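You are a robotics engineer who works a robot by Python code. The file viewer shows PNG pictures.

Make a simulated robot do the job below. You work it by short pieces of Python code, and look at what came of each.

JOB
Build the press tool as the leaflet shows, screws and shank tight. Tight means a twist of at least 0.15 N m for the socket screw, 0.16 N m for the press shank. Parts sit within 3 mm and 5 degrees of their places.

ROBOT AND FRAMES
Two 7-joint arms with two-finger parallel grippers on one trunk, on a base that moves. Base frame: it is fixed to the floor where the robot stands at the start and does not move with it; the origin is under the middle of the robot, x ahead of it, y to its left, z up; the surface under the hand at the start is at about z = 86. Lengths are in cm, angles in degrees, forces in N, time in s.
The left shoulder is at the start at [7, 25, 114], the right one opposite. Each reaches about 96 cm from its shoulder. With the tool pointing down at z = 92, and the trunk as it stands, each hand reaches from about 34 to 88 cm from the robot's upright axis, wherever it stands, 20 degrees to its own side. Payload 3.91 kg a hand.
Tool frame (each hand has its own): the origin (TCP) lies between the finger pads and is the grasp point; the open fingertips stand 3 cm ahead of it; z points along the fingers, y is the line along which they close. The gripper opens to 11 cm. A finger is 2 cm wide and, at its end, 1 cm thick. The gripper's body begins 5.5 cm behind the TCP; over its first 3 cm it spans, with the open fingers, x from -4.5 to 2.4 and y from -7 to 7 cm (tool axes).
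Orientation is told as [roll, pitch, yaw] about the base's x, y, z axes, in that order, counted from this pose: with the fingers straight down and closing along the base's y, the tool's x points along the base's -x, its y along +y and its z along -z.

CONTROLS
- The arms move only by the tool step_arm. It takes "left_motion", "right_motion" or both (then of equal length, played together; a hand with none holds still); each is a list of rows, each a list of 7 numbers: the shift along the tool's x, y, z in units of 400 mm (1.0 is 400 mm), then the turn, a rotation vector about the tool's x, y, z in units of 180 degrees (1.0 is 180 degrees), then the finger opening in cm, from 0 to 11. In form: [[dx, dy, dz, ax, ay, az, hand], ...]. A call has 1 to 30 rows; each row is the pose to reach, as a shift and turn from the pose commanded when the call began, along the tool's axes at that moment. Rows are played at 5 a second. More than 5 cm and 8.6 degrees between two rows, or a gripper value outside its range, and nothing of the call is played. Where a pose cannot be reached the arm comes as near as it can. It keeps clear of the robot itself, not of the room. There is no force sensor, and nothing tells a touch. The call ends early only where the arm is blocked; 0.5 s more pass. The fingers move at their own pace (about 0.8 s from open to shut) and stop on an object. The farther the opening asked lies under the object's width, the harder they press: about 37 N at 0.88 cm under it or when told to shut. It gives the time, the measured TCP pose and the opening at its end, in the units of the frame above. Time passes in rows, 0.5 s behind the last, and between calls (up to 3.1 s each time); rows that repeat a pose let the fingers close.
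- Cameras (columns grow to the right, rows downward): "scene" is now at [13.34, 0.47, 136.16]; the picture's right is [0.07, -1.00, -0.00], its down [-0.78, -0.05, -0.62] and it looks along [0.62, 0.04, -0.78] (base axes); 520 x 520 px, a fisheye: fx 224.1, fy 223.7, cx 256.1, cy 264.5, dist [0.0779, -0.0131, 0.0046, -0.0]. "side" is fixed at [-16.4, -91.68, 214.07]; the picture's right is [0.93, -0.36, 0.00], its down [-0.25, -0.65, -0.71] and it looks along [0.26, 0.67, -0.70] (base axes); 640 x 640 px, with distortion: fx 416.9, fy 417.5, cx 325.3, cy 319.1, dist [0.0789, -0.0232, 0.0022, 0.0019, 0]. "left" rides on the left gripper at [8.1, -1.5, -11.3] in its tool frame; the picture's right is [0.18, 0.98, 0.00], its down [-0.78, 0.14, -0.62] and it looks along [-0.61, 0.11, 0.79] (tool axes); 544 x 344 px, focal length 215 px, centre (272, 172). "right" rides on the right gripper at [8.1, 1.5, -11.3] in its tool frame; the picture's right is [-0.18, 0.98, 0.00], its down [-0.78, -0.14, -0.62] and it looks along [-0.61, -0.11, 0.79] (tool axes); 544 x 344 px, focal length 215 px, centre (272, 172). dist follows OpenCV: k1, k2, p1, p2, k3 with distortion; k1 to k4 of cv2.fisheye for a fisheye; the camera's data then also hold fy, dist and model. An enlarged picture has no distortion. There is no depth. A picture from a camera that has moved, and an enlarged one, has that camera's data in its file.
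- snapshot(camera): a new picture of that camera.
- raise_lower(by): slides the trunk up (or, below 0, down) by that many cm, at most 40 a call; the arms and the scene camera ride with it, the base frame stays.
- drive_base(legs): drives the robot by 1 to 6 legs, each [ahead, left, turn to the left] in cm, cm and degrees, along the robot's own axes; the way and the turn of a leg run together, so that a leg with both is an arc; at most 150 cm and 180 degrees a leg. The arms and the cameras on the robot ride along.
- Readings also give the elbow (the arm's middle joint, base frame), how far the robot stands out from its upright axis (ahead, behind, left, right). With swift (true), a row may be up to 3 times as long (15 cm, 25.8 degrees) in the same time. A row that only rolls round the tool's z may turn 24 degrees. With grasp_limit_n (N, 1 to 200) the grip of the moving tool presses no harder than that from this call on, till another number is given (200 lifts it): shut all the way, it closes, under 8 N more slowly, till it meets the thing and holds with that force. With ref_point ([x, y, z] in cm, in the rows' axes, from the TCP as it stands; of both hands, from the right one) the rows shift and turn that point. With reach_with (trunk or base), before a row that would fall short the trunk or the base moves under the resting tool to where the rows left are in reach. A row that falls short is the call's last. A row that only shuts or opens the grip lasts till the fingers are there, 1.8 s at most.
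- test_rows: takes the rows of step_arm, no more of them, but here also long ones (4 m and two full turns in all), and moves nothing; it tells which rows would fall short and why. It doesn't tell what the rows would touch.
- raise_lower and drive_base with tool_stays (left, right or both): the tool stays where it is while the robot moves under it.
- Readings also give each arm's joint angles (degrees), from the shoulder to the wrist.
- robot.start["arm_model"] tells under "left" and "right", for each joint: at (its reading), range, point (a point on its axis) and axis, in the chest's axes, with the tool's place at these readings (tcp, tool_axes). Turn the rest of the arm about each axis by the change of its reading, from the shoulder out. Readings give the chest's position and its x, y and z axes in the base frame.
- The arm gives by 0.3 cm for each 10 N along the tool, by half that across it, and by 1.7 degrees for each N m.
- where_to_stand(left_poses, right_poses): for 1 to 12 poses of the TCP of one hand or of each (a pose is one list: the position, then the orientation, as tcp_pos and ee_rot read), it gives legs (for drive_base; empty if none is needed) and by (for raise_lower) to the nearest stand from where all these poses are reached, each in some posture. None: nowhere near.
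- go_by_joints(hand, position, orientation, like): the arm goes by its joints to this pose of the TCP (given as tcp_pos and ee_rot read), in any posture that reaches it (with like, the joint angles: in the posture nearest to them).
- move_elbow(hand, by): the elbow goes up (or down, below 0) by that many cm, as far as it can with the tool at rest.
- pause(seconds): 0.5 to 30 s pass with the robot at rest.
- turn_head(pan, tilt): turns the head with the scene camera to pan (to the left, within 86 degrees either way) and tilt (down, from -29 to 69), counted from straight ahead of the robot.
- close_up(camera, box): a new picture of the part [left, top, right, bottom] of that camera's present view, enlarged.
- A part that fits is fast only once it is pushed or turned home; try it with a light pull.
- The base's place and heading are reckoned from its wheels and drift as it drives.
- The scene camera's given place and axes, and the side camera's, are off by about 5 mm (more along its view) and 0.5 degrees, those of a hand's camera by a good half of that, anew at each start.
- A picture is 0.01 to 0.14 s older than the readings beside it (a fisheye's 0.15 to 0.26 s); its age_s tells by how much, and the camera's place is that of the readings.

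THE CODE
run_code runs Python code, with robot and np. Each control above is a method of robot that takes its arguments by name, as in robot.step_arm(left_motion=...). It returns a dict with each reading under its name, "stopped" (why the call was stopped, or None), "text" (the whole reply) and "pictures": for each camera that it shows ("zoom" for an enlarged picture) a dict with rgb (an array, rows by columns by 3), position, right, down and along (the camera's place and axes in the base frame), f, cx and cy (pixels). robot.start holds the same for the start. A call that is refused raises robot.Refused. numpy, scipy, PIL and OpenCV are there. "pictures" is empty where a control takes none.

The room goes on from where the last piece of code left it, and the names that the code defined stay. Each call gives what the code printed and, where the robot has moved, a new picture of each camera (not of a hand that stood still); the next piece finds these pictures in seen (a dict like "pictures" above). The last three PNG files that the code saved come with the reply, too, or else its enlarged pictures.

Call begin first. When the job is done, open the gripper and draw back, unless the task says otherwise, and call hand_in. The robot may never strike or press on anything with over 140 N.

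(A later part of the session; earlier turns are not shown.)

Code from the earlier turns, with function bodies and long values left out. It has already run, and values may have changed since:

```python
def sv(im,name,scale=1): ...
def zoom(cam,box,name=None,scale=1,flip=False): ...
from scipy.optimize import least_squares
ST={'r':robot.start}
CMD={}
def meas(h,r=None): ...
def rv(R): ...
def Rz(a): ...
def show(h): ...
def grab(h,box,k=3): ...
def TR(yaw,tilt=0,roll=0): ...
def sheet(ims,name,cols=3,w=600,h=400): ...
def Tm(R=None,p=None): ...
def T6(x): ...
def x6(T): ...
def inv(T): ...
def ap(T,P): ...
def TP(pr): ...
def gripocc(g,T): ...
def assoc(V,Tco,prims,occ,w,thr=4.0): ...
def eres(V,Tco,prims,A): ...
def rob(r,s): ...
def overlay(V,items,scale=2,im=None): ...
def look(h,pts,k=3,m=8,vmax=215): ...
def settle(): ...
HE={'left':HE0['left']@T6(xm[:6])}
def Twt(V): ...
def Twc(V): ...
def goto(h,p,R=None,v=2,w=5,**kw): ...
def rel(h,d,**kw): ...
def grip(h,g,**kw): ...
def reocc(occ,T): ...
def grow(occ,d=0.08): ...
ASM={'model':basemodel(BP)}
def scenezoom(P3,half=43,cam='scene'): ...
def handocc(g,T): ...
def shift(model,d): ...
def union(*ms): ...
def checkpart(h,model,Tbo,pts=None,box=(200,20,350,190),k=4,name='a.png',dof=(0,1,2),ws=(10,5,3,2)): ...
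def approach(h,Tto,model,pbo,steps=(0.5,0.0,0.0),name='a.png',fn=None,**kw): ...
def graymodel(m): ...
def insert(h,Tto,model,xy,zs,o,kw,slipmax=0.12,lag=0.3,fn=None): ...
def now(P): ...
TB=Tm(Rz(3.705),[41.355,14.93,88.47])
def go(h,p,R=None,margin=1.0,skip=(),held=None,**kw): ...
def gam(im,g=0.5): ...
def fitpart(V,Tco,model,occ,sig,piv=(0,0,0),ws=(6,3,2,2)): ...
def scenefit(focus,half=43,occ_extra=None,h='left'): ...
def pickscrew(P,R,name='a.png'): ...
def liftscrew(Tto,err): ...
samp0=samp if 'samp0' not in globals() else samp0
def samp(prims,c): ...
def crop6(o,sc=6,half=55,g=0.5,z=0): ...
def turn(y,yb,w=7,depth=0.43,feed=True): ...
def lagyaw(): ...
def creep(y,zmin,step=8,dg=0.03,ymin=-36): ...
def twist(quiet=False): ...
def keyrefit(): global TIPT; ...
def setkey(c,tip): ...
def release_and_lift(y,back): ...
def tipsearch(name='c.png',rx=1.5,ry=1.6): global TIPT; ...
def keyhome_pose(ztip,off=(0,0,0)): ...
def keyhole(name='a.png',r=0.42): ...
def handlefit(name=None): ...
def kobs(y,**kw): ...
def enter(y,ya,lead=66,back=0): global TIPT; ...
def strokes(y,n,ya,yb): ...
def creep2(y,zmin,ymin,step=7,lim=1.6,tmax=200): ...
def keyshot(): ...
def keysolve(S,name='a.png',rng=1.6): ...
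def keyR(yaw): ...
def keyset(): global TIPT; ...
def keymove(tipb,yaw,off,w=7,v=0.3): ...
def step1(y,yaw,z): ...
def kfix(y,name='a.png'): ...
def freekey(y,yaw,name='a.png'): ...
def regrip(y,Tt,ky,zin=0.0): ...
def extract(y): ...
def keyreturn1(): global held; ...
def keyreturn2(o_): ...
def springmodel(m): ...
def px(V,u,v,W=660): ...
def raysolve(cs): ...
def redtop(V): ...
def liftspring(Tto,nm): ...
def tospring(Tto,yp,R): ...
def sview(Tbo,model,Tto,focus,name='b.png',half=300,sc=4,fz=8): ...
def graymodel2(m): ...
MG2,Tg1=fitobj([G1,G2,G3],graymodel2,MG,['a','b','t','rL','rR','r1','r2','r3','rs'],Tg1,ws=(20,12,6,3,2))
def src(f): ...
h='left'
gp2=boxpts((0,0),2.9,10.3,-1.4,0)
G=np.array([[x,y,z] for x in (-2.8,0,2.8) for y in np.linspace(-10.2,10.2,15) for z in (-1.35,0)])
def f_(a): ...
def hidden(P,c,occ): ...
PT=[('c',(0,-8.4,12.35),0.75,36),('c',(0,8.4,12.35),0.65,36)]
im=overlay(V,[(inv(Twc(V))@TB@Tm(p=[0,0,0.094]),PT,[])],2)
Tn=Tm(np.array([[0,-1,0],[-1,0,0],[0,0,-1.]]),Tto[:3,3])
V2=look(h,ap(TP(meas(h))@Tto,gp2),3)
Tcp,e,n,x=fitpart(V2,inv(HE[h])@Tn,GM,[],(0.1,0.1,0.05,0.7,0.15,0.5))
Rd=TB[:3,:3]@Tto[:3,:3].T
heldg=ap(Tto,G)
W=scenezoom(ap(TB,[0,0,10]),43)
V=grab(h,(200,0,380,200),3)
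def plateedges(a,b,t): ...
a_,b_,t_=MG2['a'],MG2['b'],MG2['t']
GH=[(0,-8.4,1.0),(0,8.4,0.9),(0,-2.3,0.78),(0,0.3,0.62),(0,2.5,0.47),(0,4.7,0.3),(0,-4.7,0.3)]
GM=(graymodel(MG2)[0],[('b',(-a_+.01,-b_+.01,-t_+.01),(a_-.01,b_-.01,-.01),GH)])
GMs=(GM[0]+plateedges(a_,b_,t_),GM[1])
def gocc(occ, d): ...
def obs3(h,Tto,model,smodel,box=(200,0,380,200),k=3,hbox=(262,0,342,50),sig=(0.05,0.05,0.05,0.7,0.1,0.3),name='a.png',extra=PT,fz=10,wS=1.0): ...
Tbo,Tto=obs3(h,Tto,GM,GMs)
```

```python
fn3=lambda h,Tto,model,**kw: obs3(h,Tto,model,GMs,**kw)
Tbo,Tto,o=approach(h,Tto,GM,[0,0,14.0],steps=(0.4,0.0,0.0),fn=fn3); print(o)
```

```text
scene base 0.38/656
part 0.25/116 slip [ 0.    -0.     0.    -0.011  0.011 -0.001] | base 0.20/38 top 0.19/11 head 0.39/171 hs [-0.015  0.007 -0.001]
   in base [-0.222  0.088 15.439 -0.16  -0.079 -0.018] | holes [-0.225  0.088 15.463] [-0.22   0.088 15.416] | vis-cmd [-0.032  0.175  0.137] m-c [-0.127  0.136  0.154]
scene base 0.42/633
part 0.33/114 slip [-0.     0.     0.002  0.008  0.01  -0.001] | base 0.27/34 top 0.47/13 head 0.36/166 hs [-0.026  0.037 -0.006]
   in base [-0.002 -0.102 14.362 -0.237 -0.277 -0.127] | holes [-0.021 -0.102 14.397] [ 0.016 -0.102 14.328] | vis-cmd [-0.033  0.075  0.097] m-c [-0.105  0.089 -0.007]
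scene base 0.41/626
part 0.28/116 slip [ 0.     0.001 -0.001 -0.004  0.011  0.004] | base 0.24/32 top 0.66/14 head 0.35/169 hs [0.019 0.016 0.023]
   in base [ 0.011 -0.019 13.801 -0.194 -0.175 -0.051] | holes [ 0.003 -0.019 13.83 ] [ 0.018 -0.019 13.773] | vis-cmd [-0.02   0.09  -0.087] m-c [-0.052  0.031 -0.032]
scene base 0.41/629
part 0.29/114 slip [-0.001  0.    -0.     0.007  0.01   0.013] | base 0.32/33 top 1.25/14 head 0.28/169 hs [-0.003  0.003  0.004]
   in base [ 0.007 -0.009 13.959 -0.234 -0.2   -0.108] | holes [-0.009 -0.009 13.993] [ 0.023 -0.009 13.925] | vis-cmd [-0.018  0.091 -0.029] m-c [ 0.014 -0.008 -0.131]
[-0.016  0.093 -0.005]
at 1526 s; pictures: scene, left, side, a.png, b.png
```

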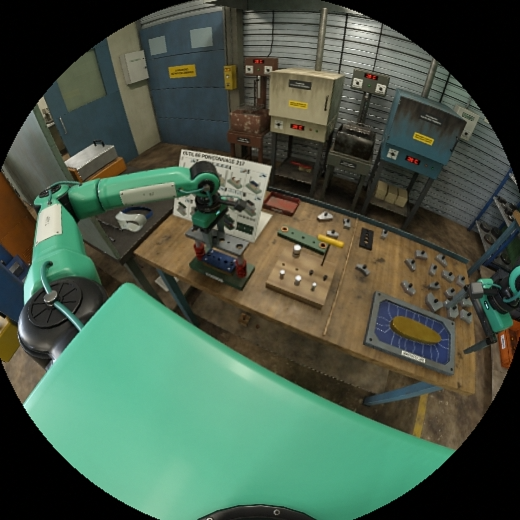

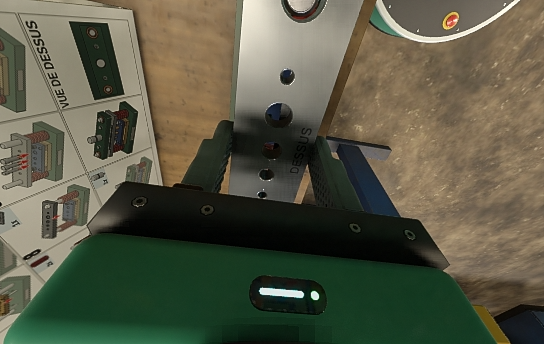

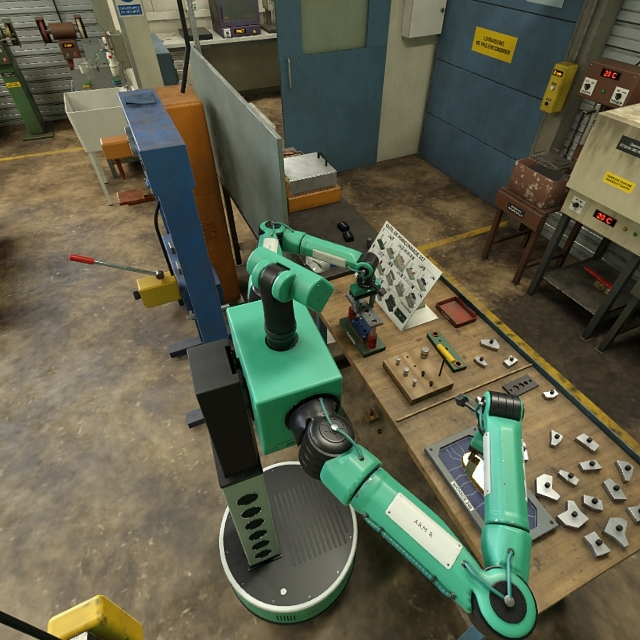

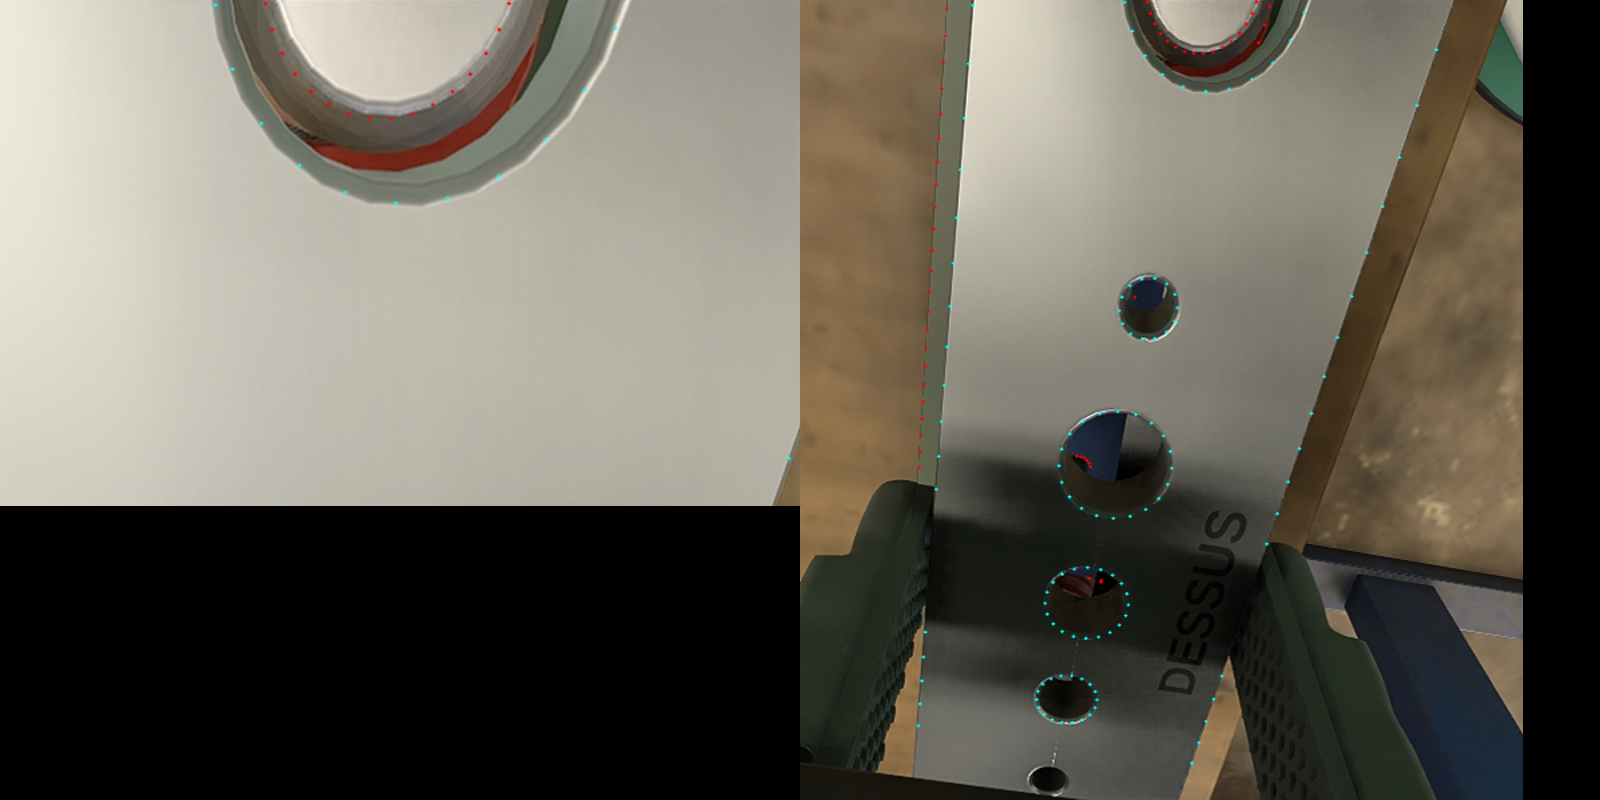

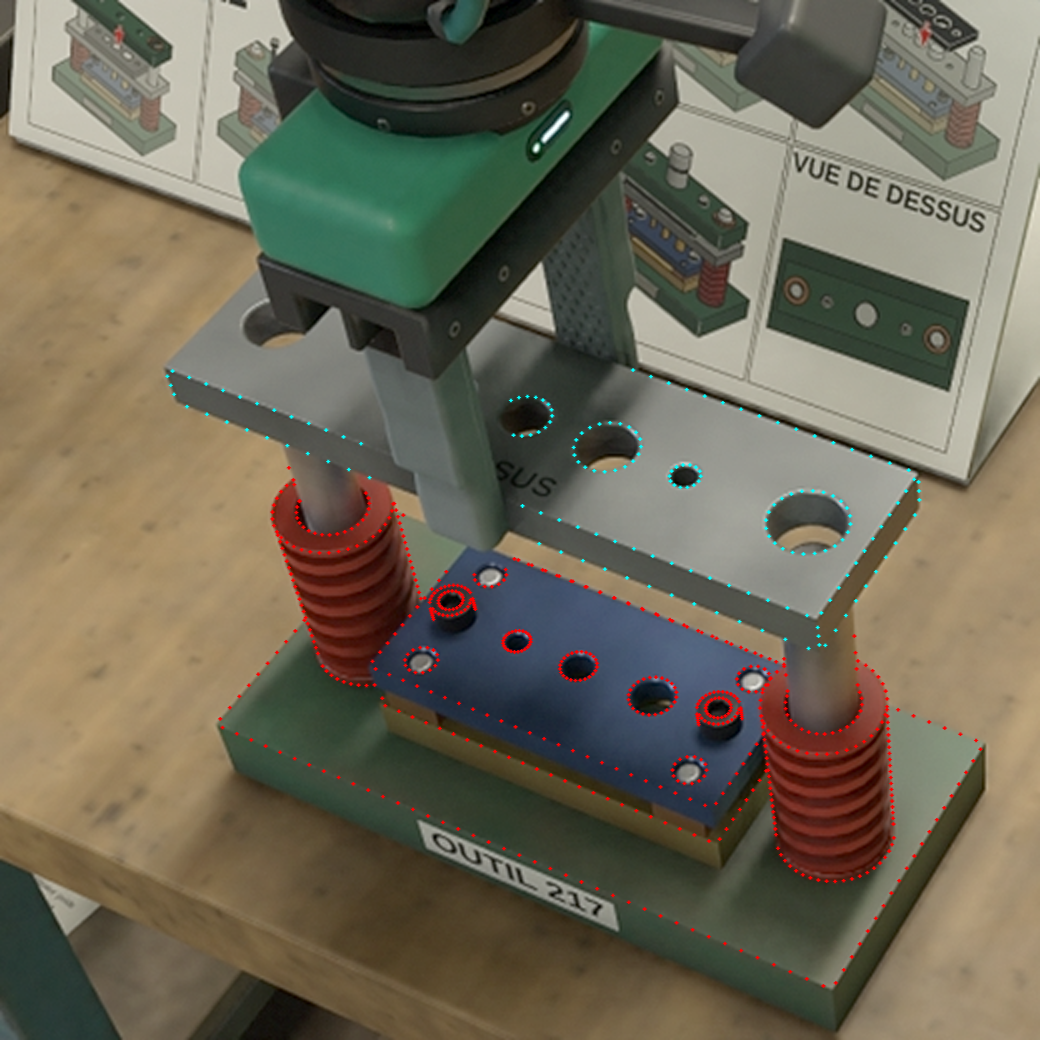

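```python
PT=[('c',(0,-8.4,12.35),0.72,36),('c',(0,8.4,12.35),0.62,36)]
Tbo,Tto,ok=insert(h,Tto,GM,(0,0),[13.55,13.2,12.7,12.1],o,dict(extra=PT),fn=fn3); print(ok)
```

```text
scene base 0.40/584
part 0.32/115 slip [ 0.     0.    -0.001 -0.012  0.011 -0.007] | base 0.25/39 top 0.31/12 head 0.25/168 hs [ 0.028 -0.037  0.002]
   in base [ 0.08   0.101 13.505 -0.22  -0.144 -0.084] | holes [ 0.067  0.102 13.537] [ 0.092  0.101 13.473] | vis-cmd [ 0.05   0.202 -0.049] m-c [-0.044  0.199  0.002]
scene base 0.42/572
part 0.31/115 slip [ 0.     0.001  0.     0.008  0.01  -0.005] | base 0.22/29 top 0.91/15 head 0.23/170 hs [-0.018  0.018 -0.013]
   in base [ 0.034 -0.048 13.234 -0.21   0.074  0.069] | holes [ 0.044 -0.048 13.265] [ 0.024 -0.049 13.204] | vis-cmd [0.021 0.049 0.007] m-c [0.016 0.109 0.039]
scene base 0.42/522
part 0.29/114 slip [ 0.     0.    -0.001 -0.01   0.009 -0.008] | base 0.20/32 top 0.80/15 head 0.22/157 hs [-0.004  0.021 -0.008]
   in base [ 0.016 -0.056 12.719 -0.174 -0.012  0.031] | holes [ 0.021 -0.056 12.745] [ 0.012 -0.056 12.694] | vis-cmd [0.001 0.04  0.011] m-c [-0.073  0.12  -0.083]
scene base 0.40/514
part 0.27/114 slip [ 0.001 -0.001  0.002 -0.025  0.01  -0.013] | base 0.24/36 top 0.54/14 head 0.26/156 hs [-0.006  0.029 -0.001]
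   in base [ 0.054 -0.035 12.108 -0.148  0.107  0.116] | holes [ 0.071 -0.035 12.13 ] [ 0.037 -0.035 12.086] | vis-cmd [0.04  0.063 0.007] m-c [0.097 0.18  0.066]
True
at 1532 s; pictures: scene, left, side, a.png, b.png
```

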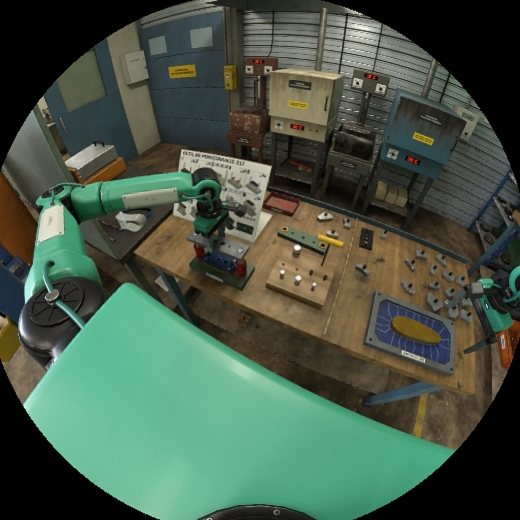

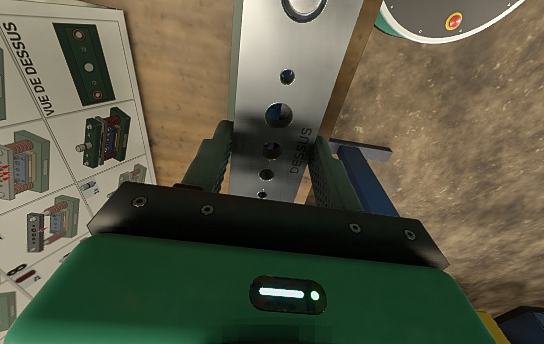

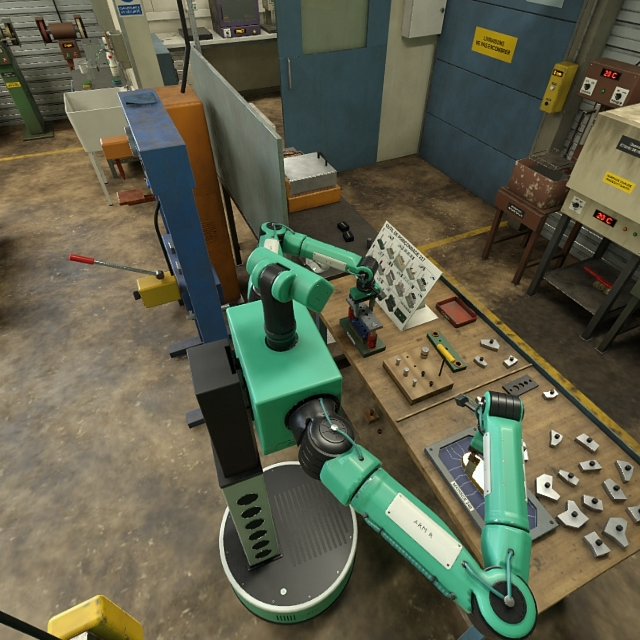

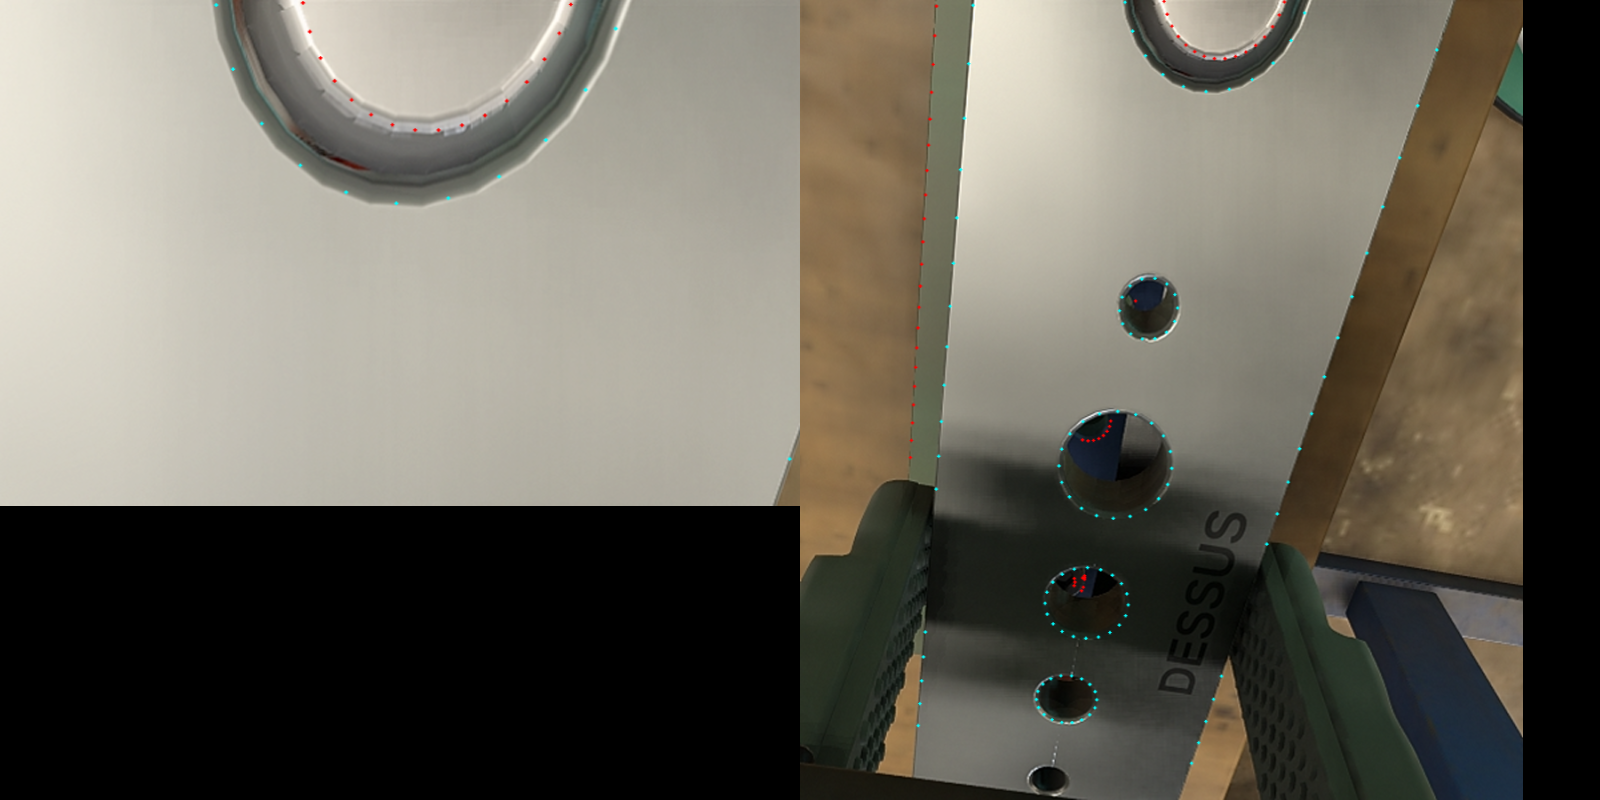

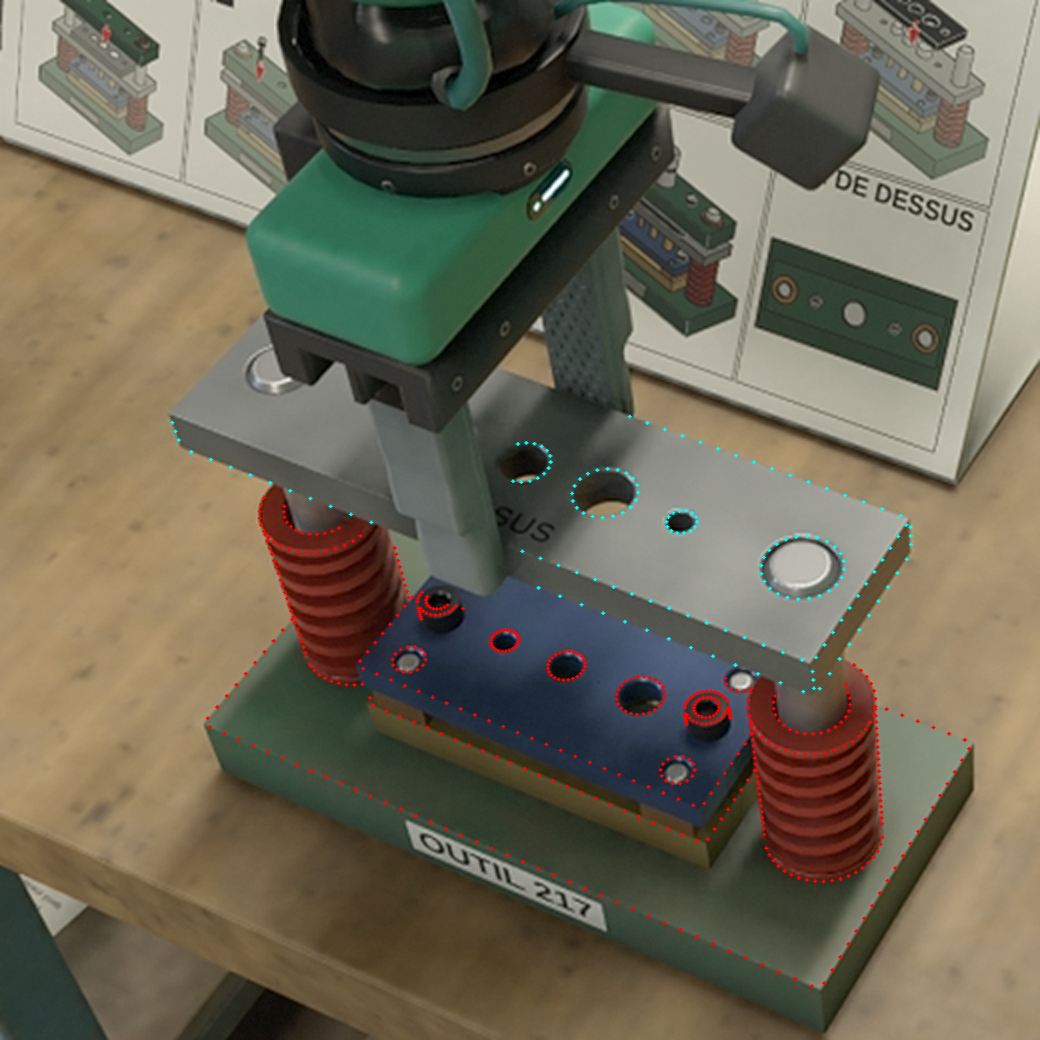

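```python
Tbo,Tto,ok=insert(h,Tto,GM,(0,0),[11.2,10.2,9.2,8.3,7.85,7.6],o,dict(extra=PT),fn=fn3); print(ok)
```

```text
scene base 0.40/443
part 0.29/112 slip [-0.     0.002 -0.001 -0.105  0.007 -0.036] | base 0.24/36 top 1.13/16 head 0.18/147 hs [-0.013  0.022 -0.001]
   in base [ 0.039 -0.072 11.204 -0.198  0.134  0.028] | holes [ 0.043 -0.072 11.233] [ 0.035 -0.072 11.175] | vis-cmd [0.029 0.02  0.   ] m-c [ 0.028  0.009 -0.007]
scene base 0.41/361
part 0.23/113 slip [ 0.001  0.002 -0.003 -0.025  0.007 -0.017] | base 0.22/29 top 0.98/15 head 0.23/146 hs [-0.03   0.013 -0.012]
   in base [ 0.034 -0.078 10.191 -0.163  0.062  0.04 ] | holes [ 0.04  -0.078 10.215] [ 0.028 -0.078 10.167] | vis-cmd [ 0.021  0.012 -0.009] m-c [ 0.047 -0.019  0.054]
scene base 0.37/272
part 0.28/115 slip [ 0.    -0.001  0.002 -0.018  0.007  0.008] | base 0.29/32 top 1.00/14 head 0.29/142 hs [-0.03   0.024 -0.003]
   in base [ 0.056 -0.068  9.063 -0.158  0.212  0.043] | holes [ 0.062 -0.068  9.086] [ 0.05  -0.068  9.04 ] | vis-cmd [ 0.048  0.026 -0.144] m-c [ 0.058  0.014 -0.222]
scene base 0.35/248
part 0.26/112 slip [ 0.     0.001 -0.    -0.029  0.005 -0.022] | base 0.22/30 top 0.61/13 head 0.23/139 hs [-0.04   0.031 -0.012]
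   in base [ 0.017 -0.074  8.468 -0.301  0.001 -0.004] | holes [ 0.017 -0.074  8.513] [ 0.018 -0.074  8.424] | vis-cmd [0.002 0.018 0.094] m-c [-0.012 -0.057  0.041]
scene base 0.34/241
part 0.28/112 slip [-0.    -0.003  0.     0.005  0.01   0.011] | base 0.41/33 top 0.70/13 head 0.35/142 hs [-0.031  0.034  0.002]
   in base [ 0.055 -0.031  7.779 -0.256  0.15   0.082] | holes [ 0.067 -0.031  7.817] [ 0.043 -0.031  7.742] | vis-cmd [ 0.042  0.066 -0.061] m-c [ 0.078  0.025 -0.025]
scene base 0.35/240
part 0.30/110 slip [ 0.002  0.003 -0.001 -0.001  0.003 -0.019] | base 0.22/29 top 0.69/14 head 0.34/138 hs [-0.037  0.038 -0.002]
   in base [ 0.037 -0.056  7.789 -0.061  0.017  0.098] | holes [ 0.051 -0.056  7.798] [ 0.022 -0.056  7.78 ] | vis-cmd [0.019 0.029 0.164] m-c [0.078 0.022 0.149]
True
at 1543 s; pictures: scene, left, side, a.png, b.png
```

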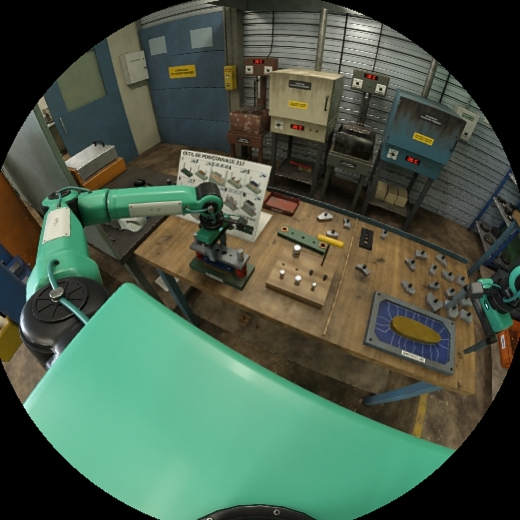

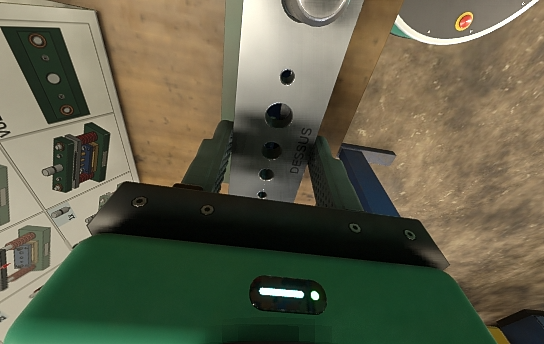

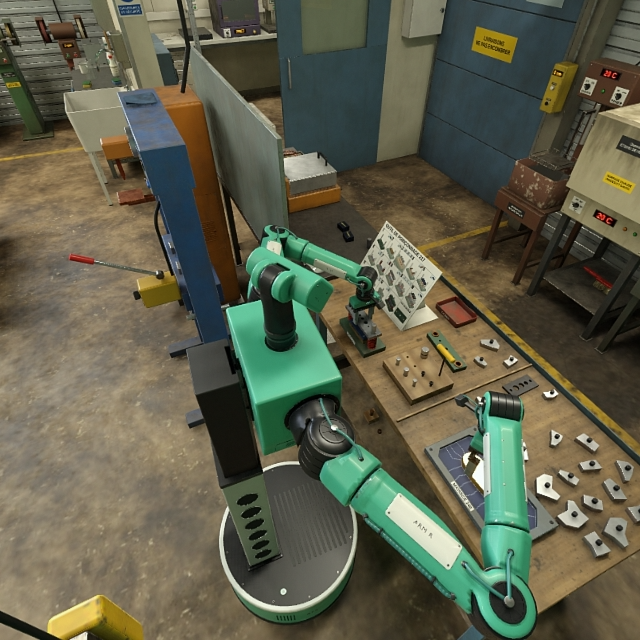

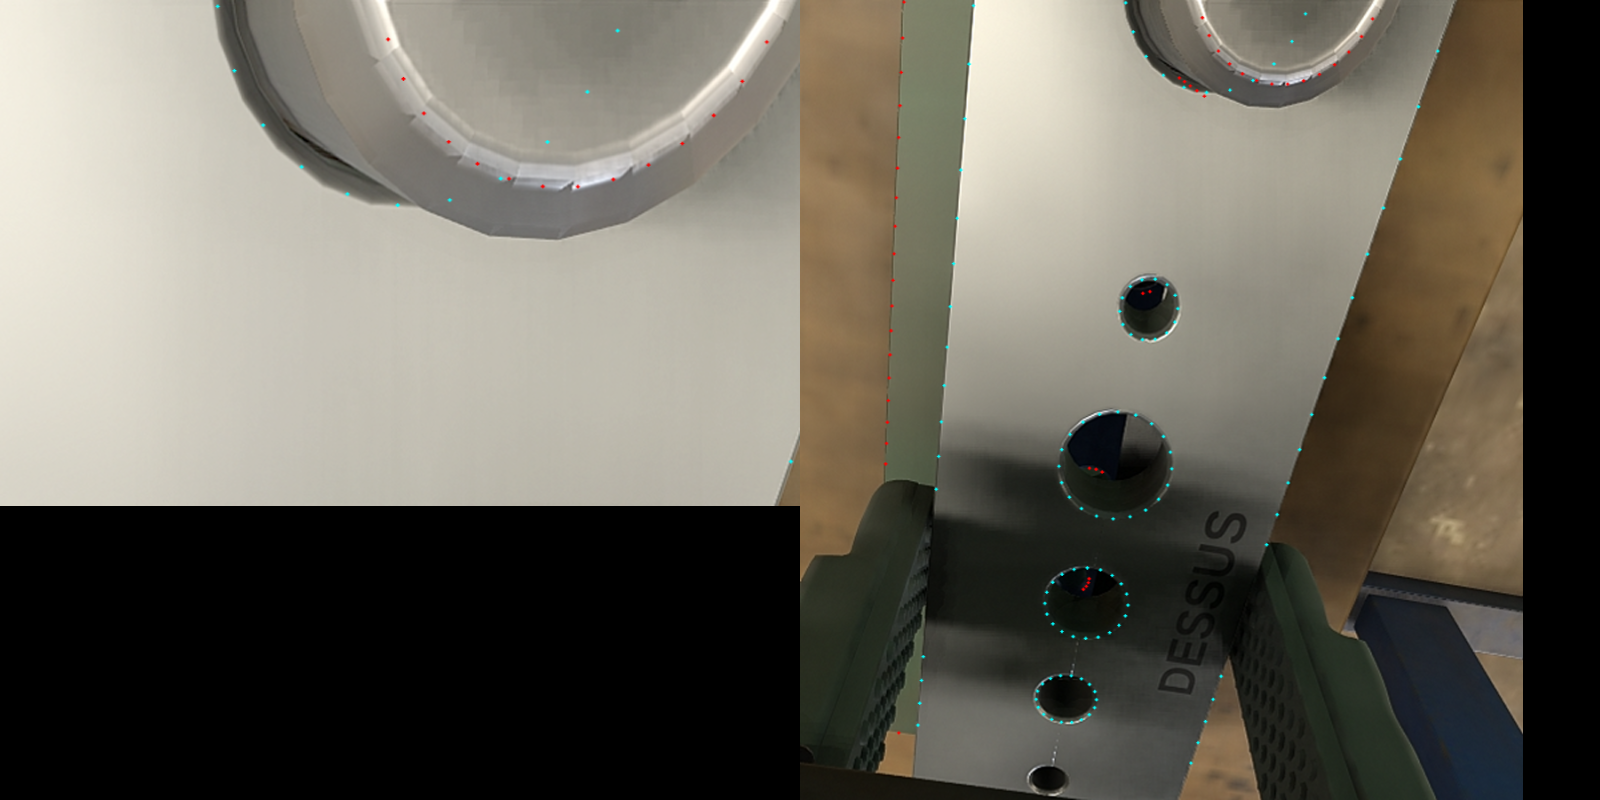

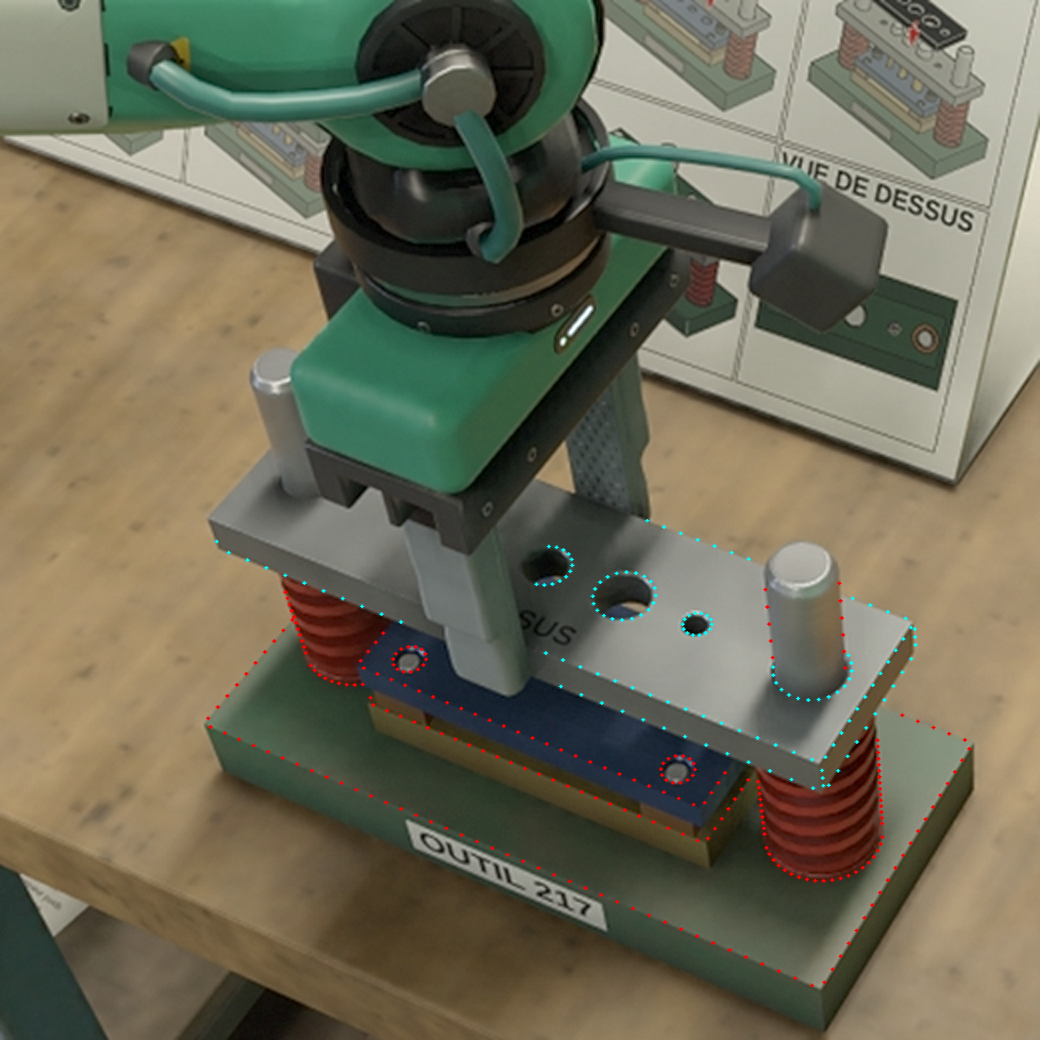

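```python
rel(h,[0,0,0.1],v=0.1); print(grip(h,6.2)); print(grip(h,8)); rel(h,[0,0,4],v=1); rel(h,[0,0,4],v=2); 
goto(h,ap(TB,[0,-2.5,19]),TR(93.7)); settle()
Tg=checkpart(h,GM,Tm(p=[0.03,-0.05,7.79]),box=(200,0,380,200),k=3,dof=(0,1,2,3,5))
goto(h,[50,-4,110],TR(93.7)); settle()
P=robot.snapshot(camera='scene')['pictures']['scene']
a=zoom('scene',(180,180,275,245))['rgb']; sv(a,'b.png',3)
```

```text
6.22
8.0
base 0.26/116 part 0.28/198 in base [ 0.009  0.01   7.778 -0.263  0.     0.154]
at 1553 s; pictures: scene, left, side, a.png, b.png
```

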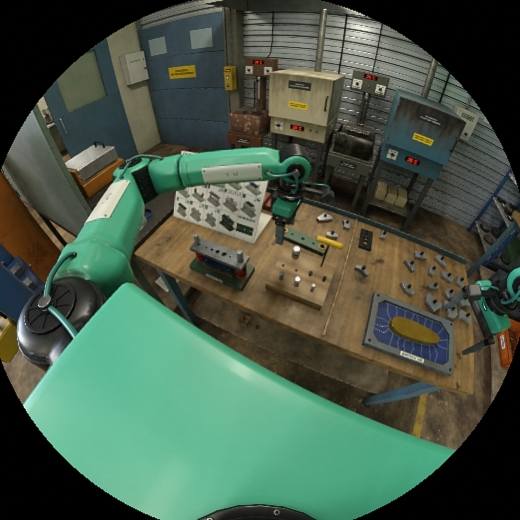

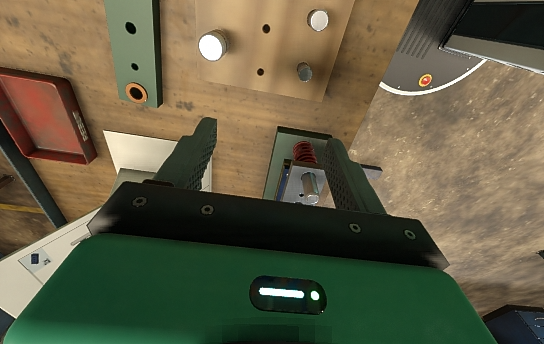

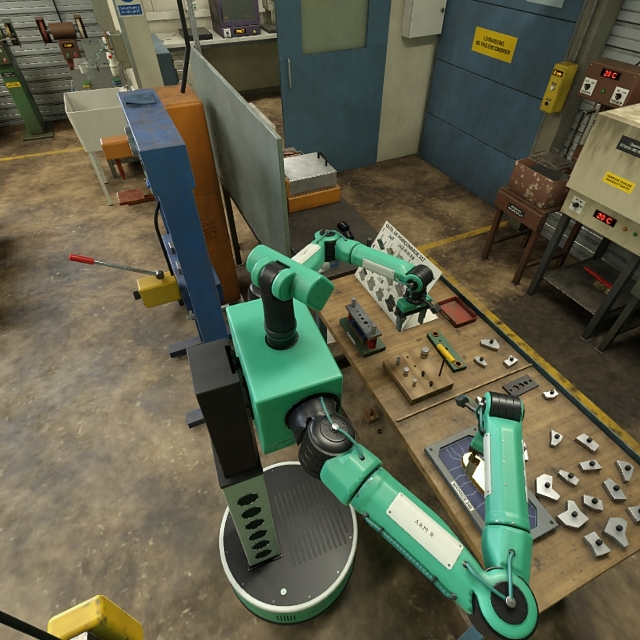

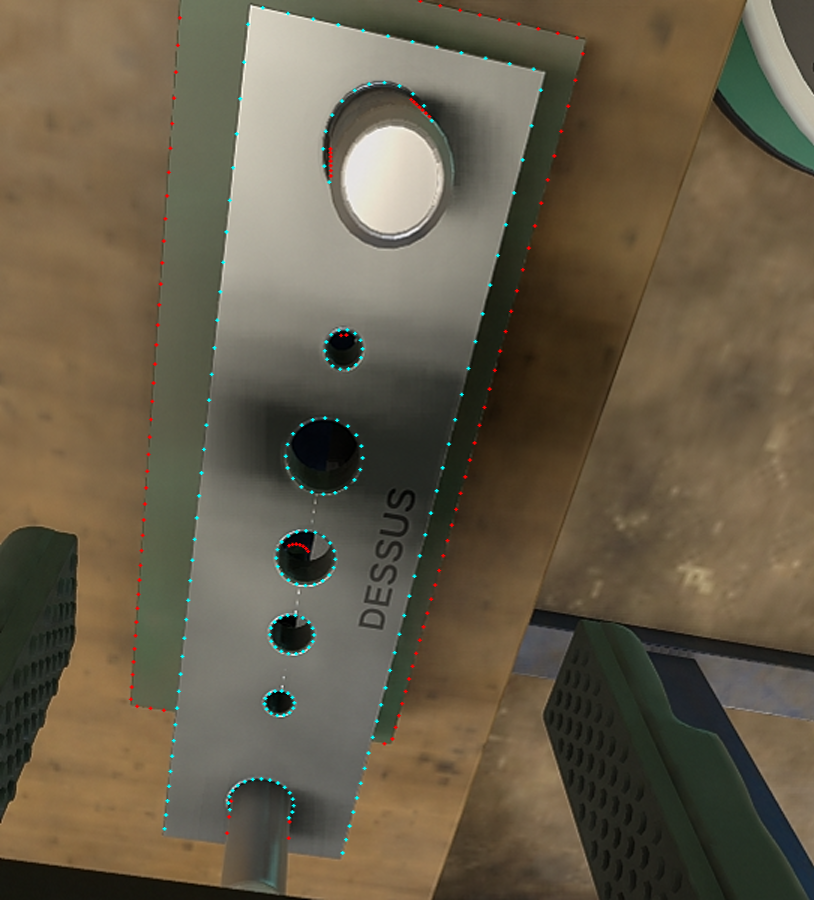

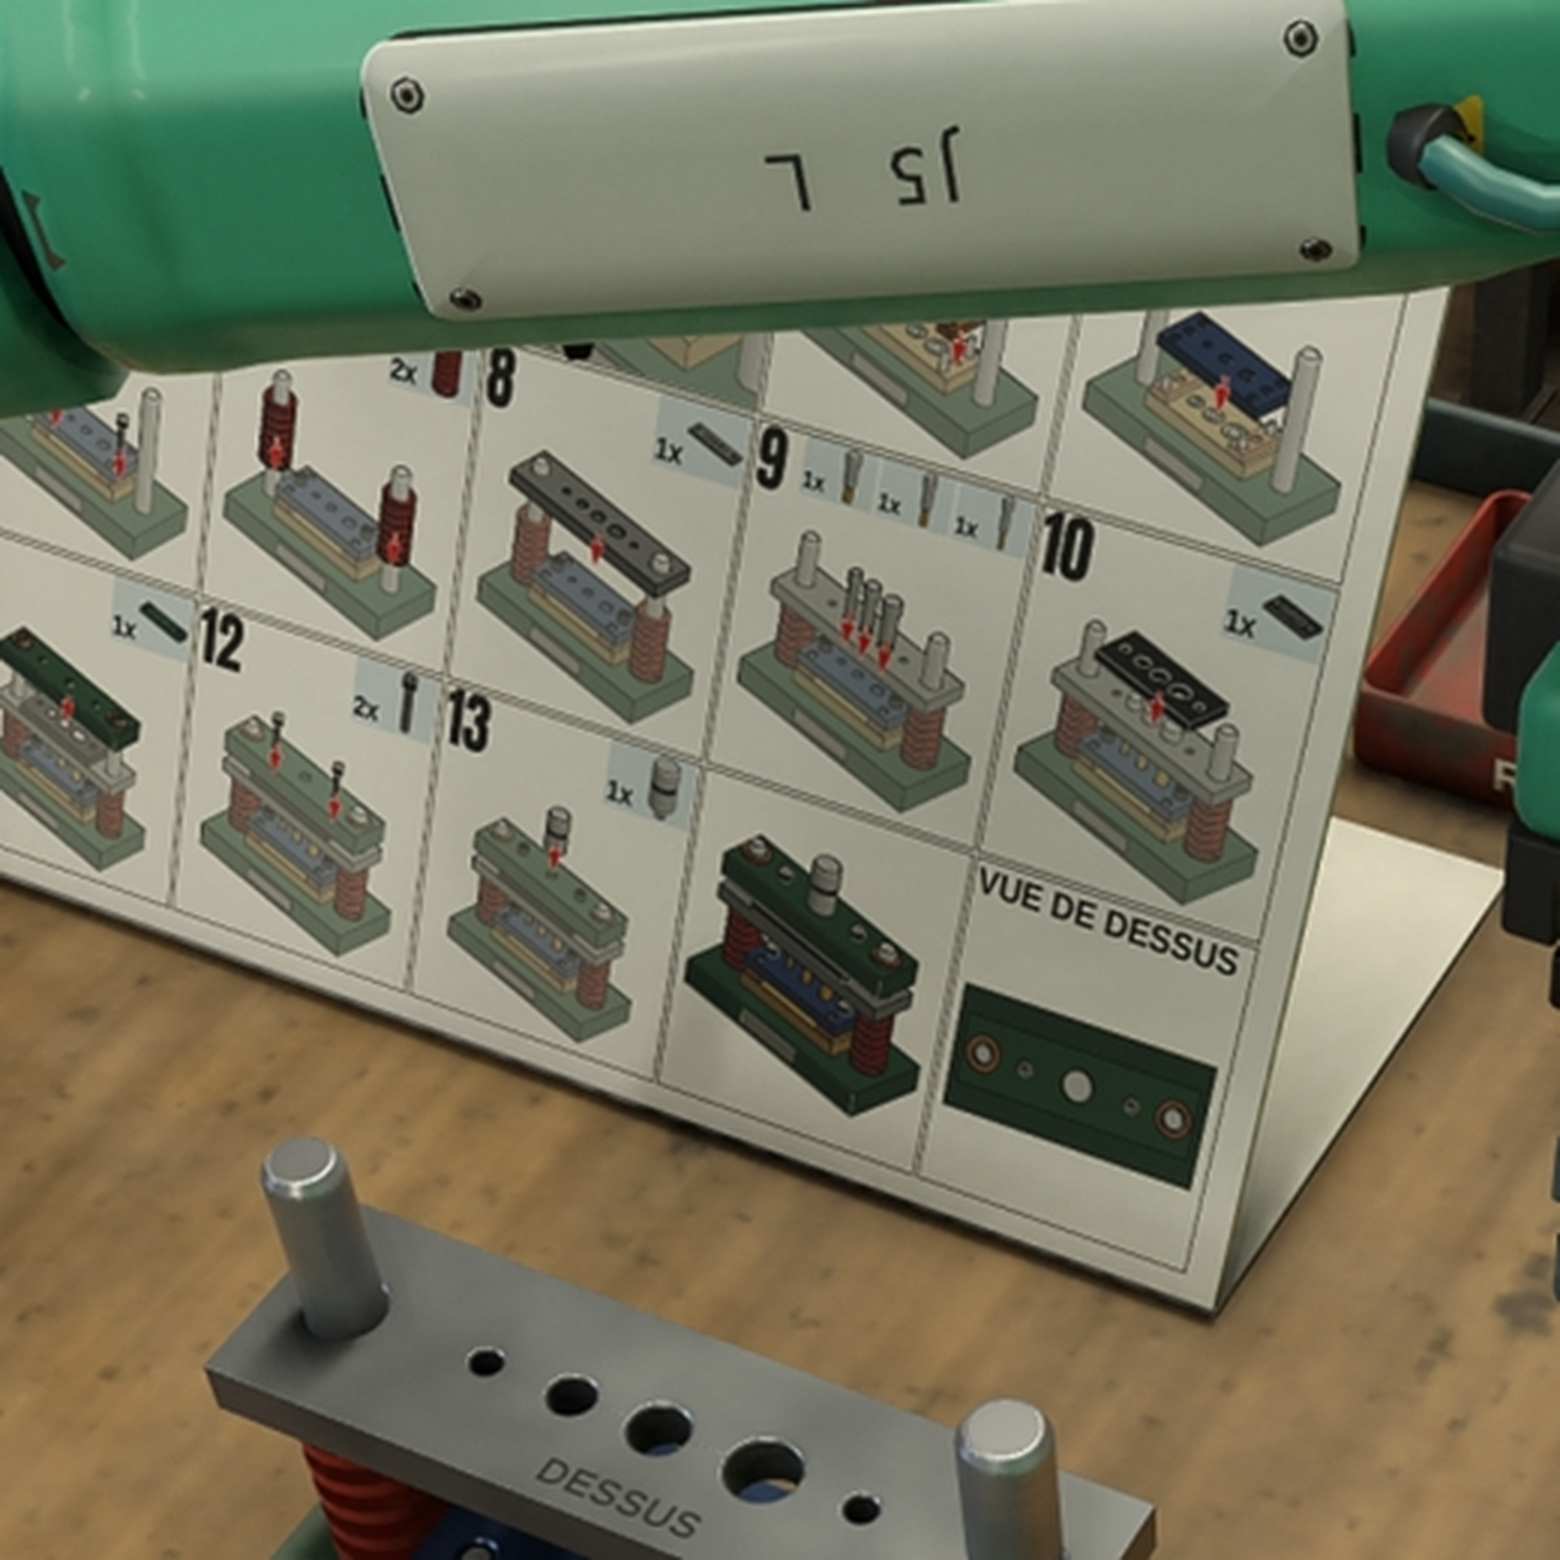

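```python
ZG=7.79; TG=Tm(Rz(0.1),[0.01,0.0,ZG])
ASM['m8']=union(ASM['m7'],shift(GMs,[0.01,0,ZG]),(PT,[])); ASM['model']=ASM['m8']
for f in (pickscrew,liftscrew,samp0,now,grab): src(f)
PP={k:now(np.array(v)) for k,v in dict(small=(47.08,-17.35,92.85),large=(46.75,-11.87,92.85),mid=(46.41,-6.4,92.85)).items()}; print(PP)
W=scenezoom([47,-12,91],30); sv(gam(W['rgb'],0.8),'b.png',2.5)
```

```text
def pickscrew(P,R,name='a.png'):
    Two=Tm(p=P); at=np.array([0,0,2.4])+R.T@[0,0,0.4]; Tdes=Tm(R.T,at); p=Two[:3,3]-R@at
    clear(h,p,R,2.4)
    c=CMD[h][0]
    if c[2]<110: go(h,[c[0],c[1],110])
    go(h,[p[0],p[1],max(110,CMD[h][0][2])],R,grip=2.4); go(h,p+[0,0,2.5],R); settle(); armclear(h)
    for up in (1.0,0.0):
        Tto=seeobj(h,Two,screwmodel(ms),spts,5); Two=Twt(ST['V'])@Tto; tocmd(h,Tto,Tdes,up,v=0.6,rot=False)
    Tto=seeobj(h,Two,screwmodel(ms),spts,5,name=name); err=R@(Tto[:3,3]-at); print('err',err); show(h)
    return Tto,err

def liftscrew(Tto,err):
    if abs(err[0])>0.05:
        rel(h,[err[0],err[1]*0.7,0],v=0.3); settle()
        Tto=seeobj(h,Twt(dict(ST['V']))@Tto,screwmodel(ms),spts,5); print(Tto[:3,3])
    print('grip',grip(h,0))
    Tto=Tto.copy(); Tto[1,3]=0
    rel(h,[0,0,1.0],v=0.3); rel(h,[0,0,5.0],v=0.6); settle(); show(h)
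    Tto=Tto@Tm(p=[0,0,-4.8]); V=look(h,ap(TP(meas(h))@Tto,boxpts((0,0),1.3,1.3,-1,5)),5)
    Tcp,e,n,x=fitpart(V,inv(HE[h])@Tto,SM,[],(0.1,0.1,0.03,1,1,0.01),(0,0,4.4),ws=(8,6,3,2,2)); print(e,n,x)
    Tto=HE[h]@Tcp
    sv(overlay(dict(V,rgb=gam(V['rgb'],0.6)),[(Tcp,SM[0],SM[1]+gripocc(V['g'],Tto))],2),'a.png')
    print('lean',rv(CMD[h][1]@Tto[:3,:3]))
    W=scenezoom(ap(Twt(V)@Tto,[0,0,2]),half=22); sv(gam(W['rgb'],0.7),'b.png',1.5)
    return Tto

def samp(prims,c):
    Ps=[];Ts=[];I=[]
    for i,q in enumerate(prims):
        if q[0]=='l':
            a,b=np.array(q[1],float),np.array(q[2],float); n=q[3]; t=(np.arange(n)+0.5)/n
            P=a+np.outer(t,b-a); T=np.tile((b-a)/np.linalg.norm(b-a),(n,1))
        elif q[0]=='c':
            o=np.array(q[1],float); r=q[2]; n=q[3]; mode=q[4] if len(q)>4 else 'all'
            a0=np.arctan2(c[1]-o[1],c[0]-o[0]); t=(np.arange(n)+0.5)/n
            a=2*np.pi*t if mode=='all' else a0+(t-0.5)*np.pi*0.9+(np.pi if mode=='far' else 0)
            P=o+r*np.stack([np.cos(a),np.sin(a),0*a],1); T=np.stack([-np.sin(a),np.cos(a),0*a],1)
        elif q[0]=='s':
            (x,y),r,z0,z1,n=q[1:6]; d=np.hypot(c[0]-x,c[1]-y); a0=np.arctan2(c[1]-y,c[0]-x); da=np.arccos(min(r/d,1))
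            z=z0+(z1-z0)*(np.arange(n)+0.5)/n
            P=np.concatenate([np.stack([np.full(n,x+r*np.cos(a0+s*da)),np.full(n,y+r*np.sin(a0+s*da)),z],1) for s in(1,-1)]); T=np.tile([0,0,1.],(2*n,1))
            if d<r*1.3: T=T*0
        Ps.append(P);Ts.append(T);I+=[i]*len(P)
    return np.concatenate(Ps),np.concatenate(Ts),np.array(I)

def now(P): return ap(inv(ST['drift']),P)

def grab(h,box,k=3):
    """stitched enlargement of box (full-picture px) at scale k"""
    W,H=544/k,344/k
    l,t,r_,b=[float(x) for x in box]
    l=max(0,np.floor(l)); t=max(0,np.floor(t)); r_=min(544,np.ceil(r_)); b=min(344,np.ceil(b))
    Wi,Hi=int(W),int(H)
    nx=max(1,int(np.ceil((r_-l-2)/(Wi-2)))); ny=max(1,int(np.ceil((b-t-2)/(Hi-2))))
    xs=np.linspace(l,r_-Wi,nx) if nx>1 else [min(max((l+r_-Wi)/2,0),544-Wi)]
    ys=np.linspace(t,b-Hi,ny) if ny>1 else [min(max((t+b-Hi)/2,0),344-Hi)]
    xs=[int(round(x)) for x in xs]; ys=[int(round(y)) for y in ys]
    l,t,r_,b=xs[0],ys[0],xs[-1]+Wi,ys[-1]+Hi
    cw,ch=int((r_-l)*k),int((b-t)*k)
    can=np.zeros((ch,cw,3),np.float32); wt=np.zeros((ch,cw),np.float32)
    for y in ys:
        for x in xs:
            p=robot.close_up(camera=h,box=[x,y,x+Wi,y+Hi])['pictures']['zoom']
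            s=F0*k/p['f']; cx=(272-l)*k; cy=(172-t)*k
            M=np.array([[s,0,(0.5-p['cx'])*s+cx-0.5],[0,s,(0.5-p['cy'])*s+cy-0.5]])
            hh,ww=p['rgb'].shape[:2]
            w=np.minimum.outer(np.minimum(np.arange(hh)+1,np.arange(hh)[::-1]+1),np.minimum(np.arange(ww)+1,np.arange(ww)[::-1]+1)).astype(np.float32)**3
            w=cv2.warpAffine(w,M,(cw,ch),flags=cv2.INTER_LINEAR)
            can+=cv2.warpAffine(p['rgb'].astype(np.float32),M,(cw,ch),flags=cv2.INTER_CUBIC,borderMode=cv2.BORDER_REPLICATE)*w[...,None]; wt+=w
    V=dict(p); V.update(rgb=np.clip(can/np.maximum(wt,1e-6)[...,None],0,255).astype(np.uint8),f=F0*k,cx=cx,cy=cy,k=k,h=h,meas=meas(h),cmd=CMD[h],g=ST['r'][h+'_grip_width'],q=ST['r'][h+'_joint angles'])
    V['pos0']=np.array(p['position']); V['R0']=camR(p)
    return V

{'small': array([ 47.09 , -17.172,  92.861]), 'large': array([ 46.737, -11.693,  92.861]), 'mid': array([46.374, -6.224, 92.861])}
at 1553 s; pictures: b.png
```

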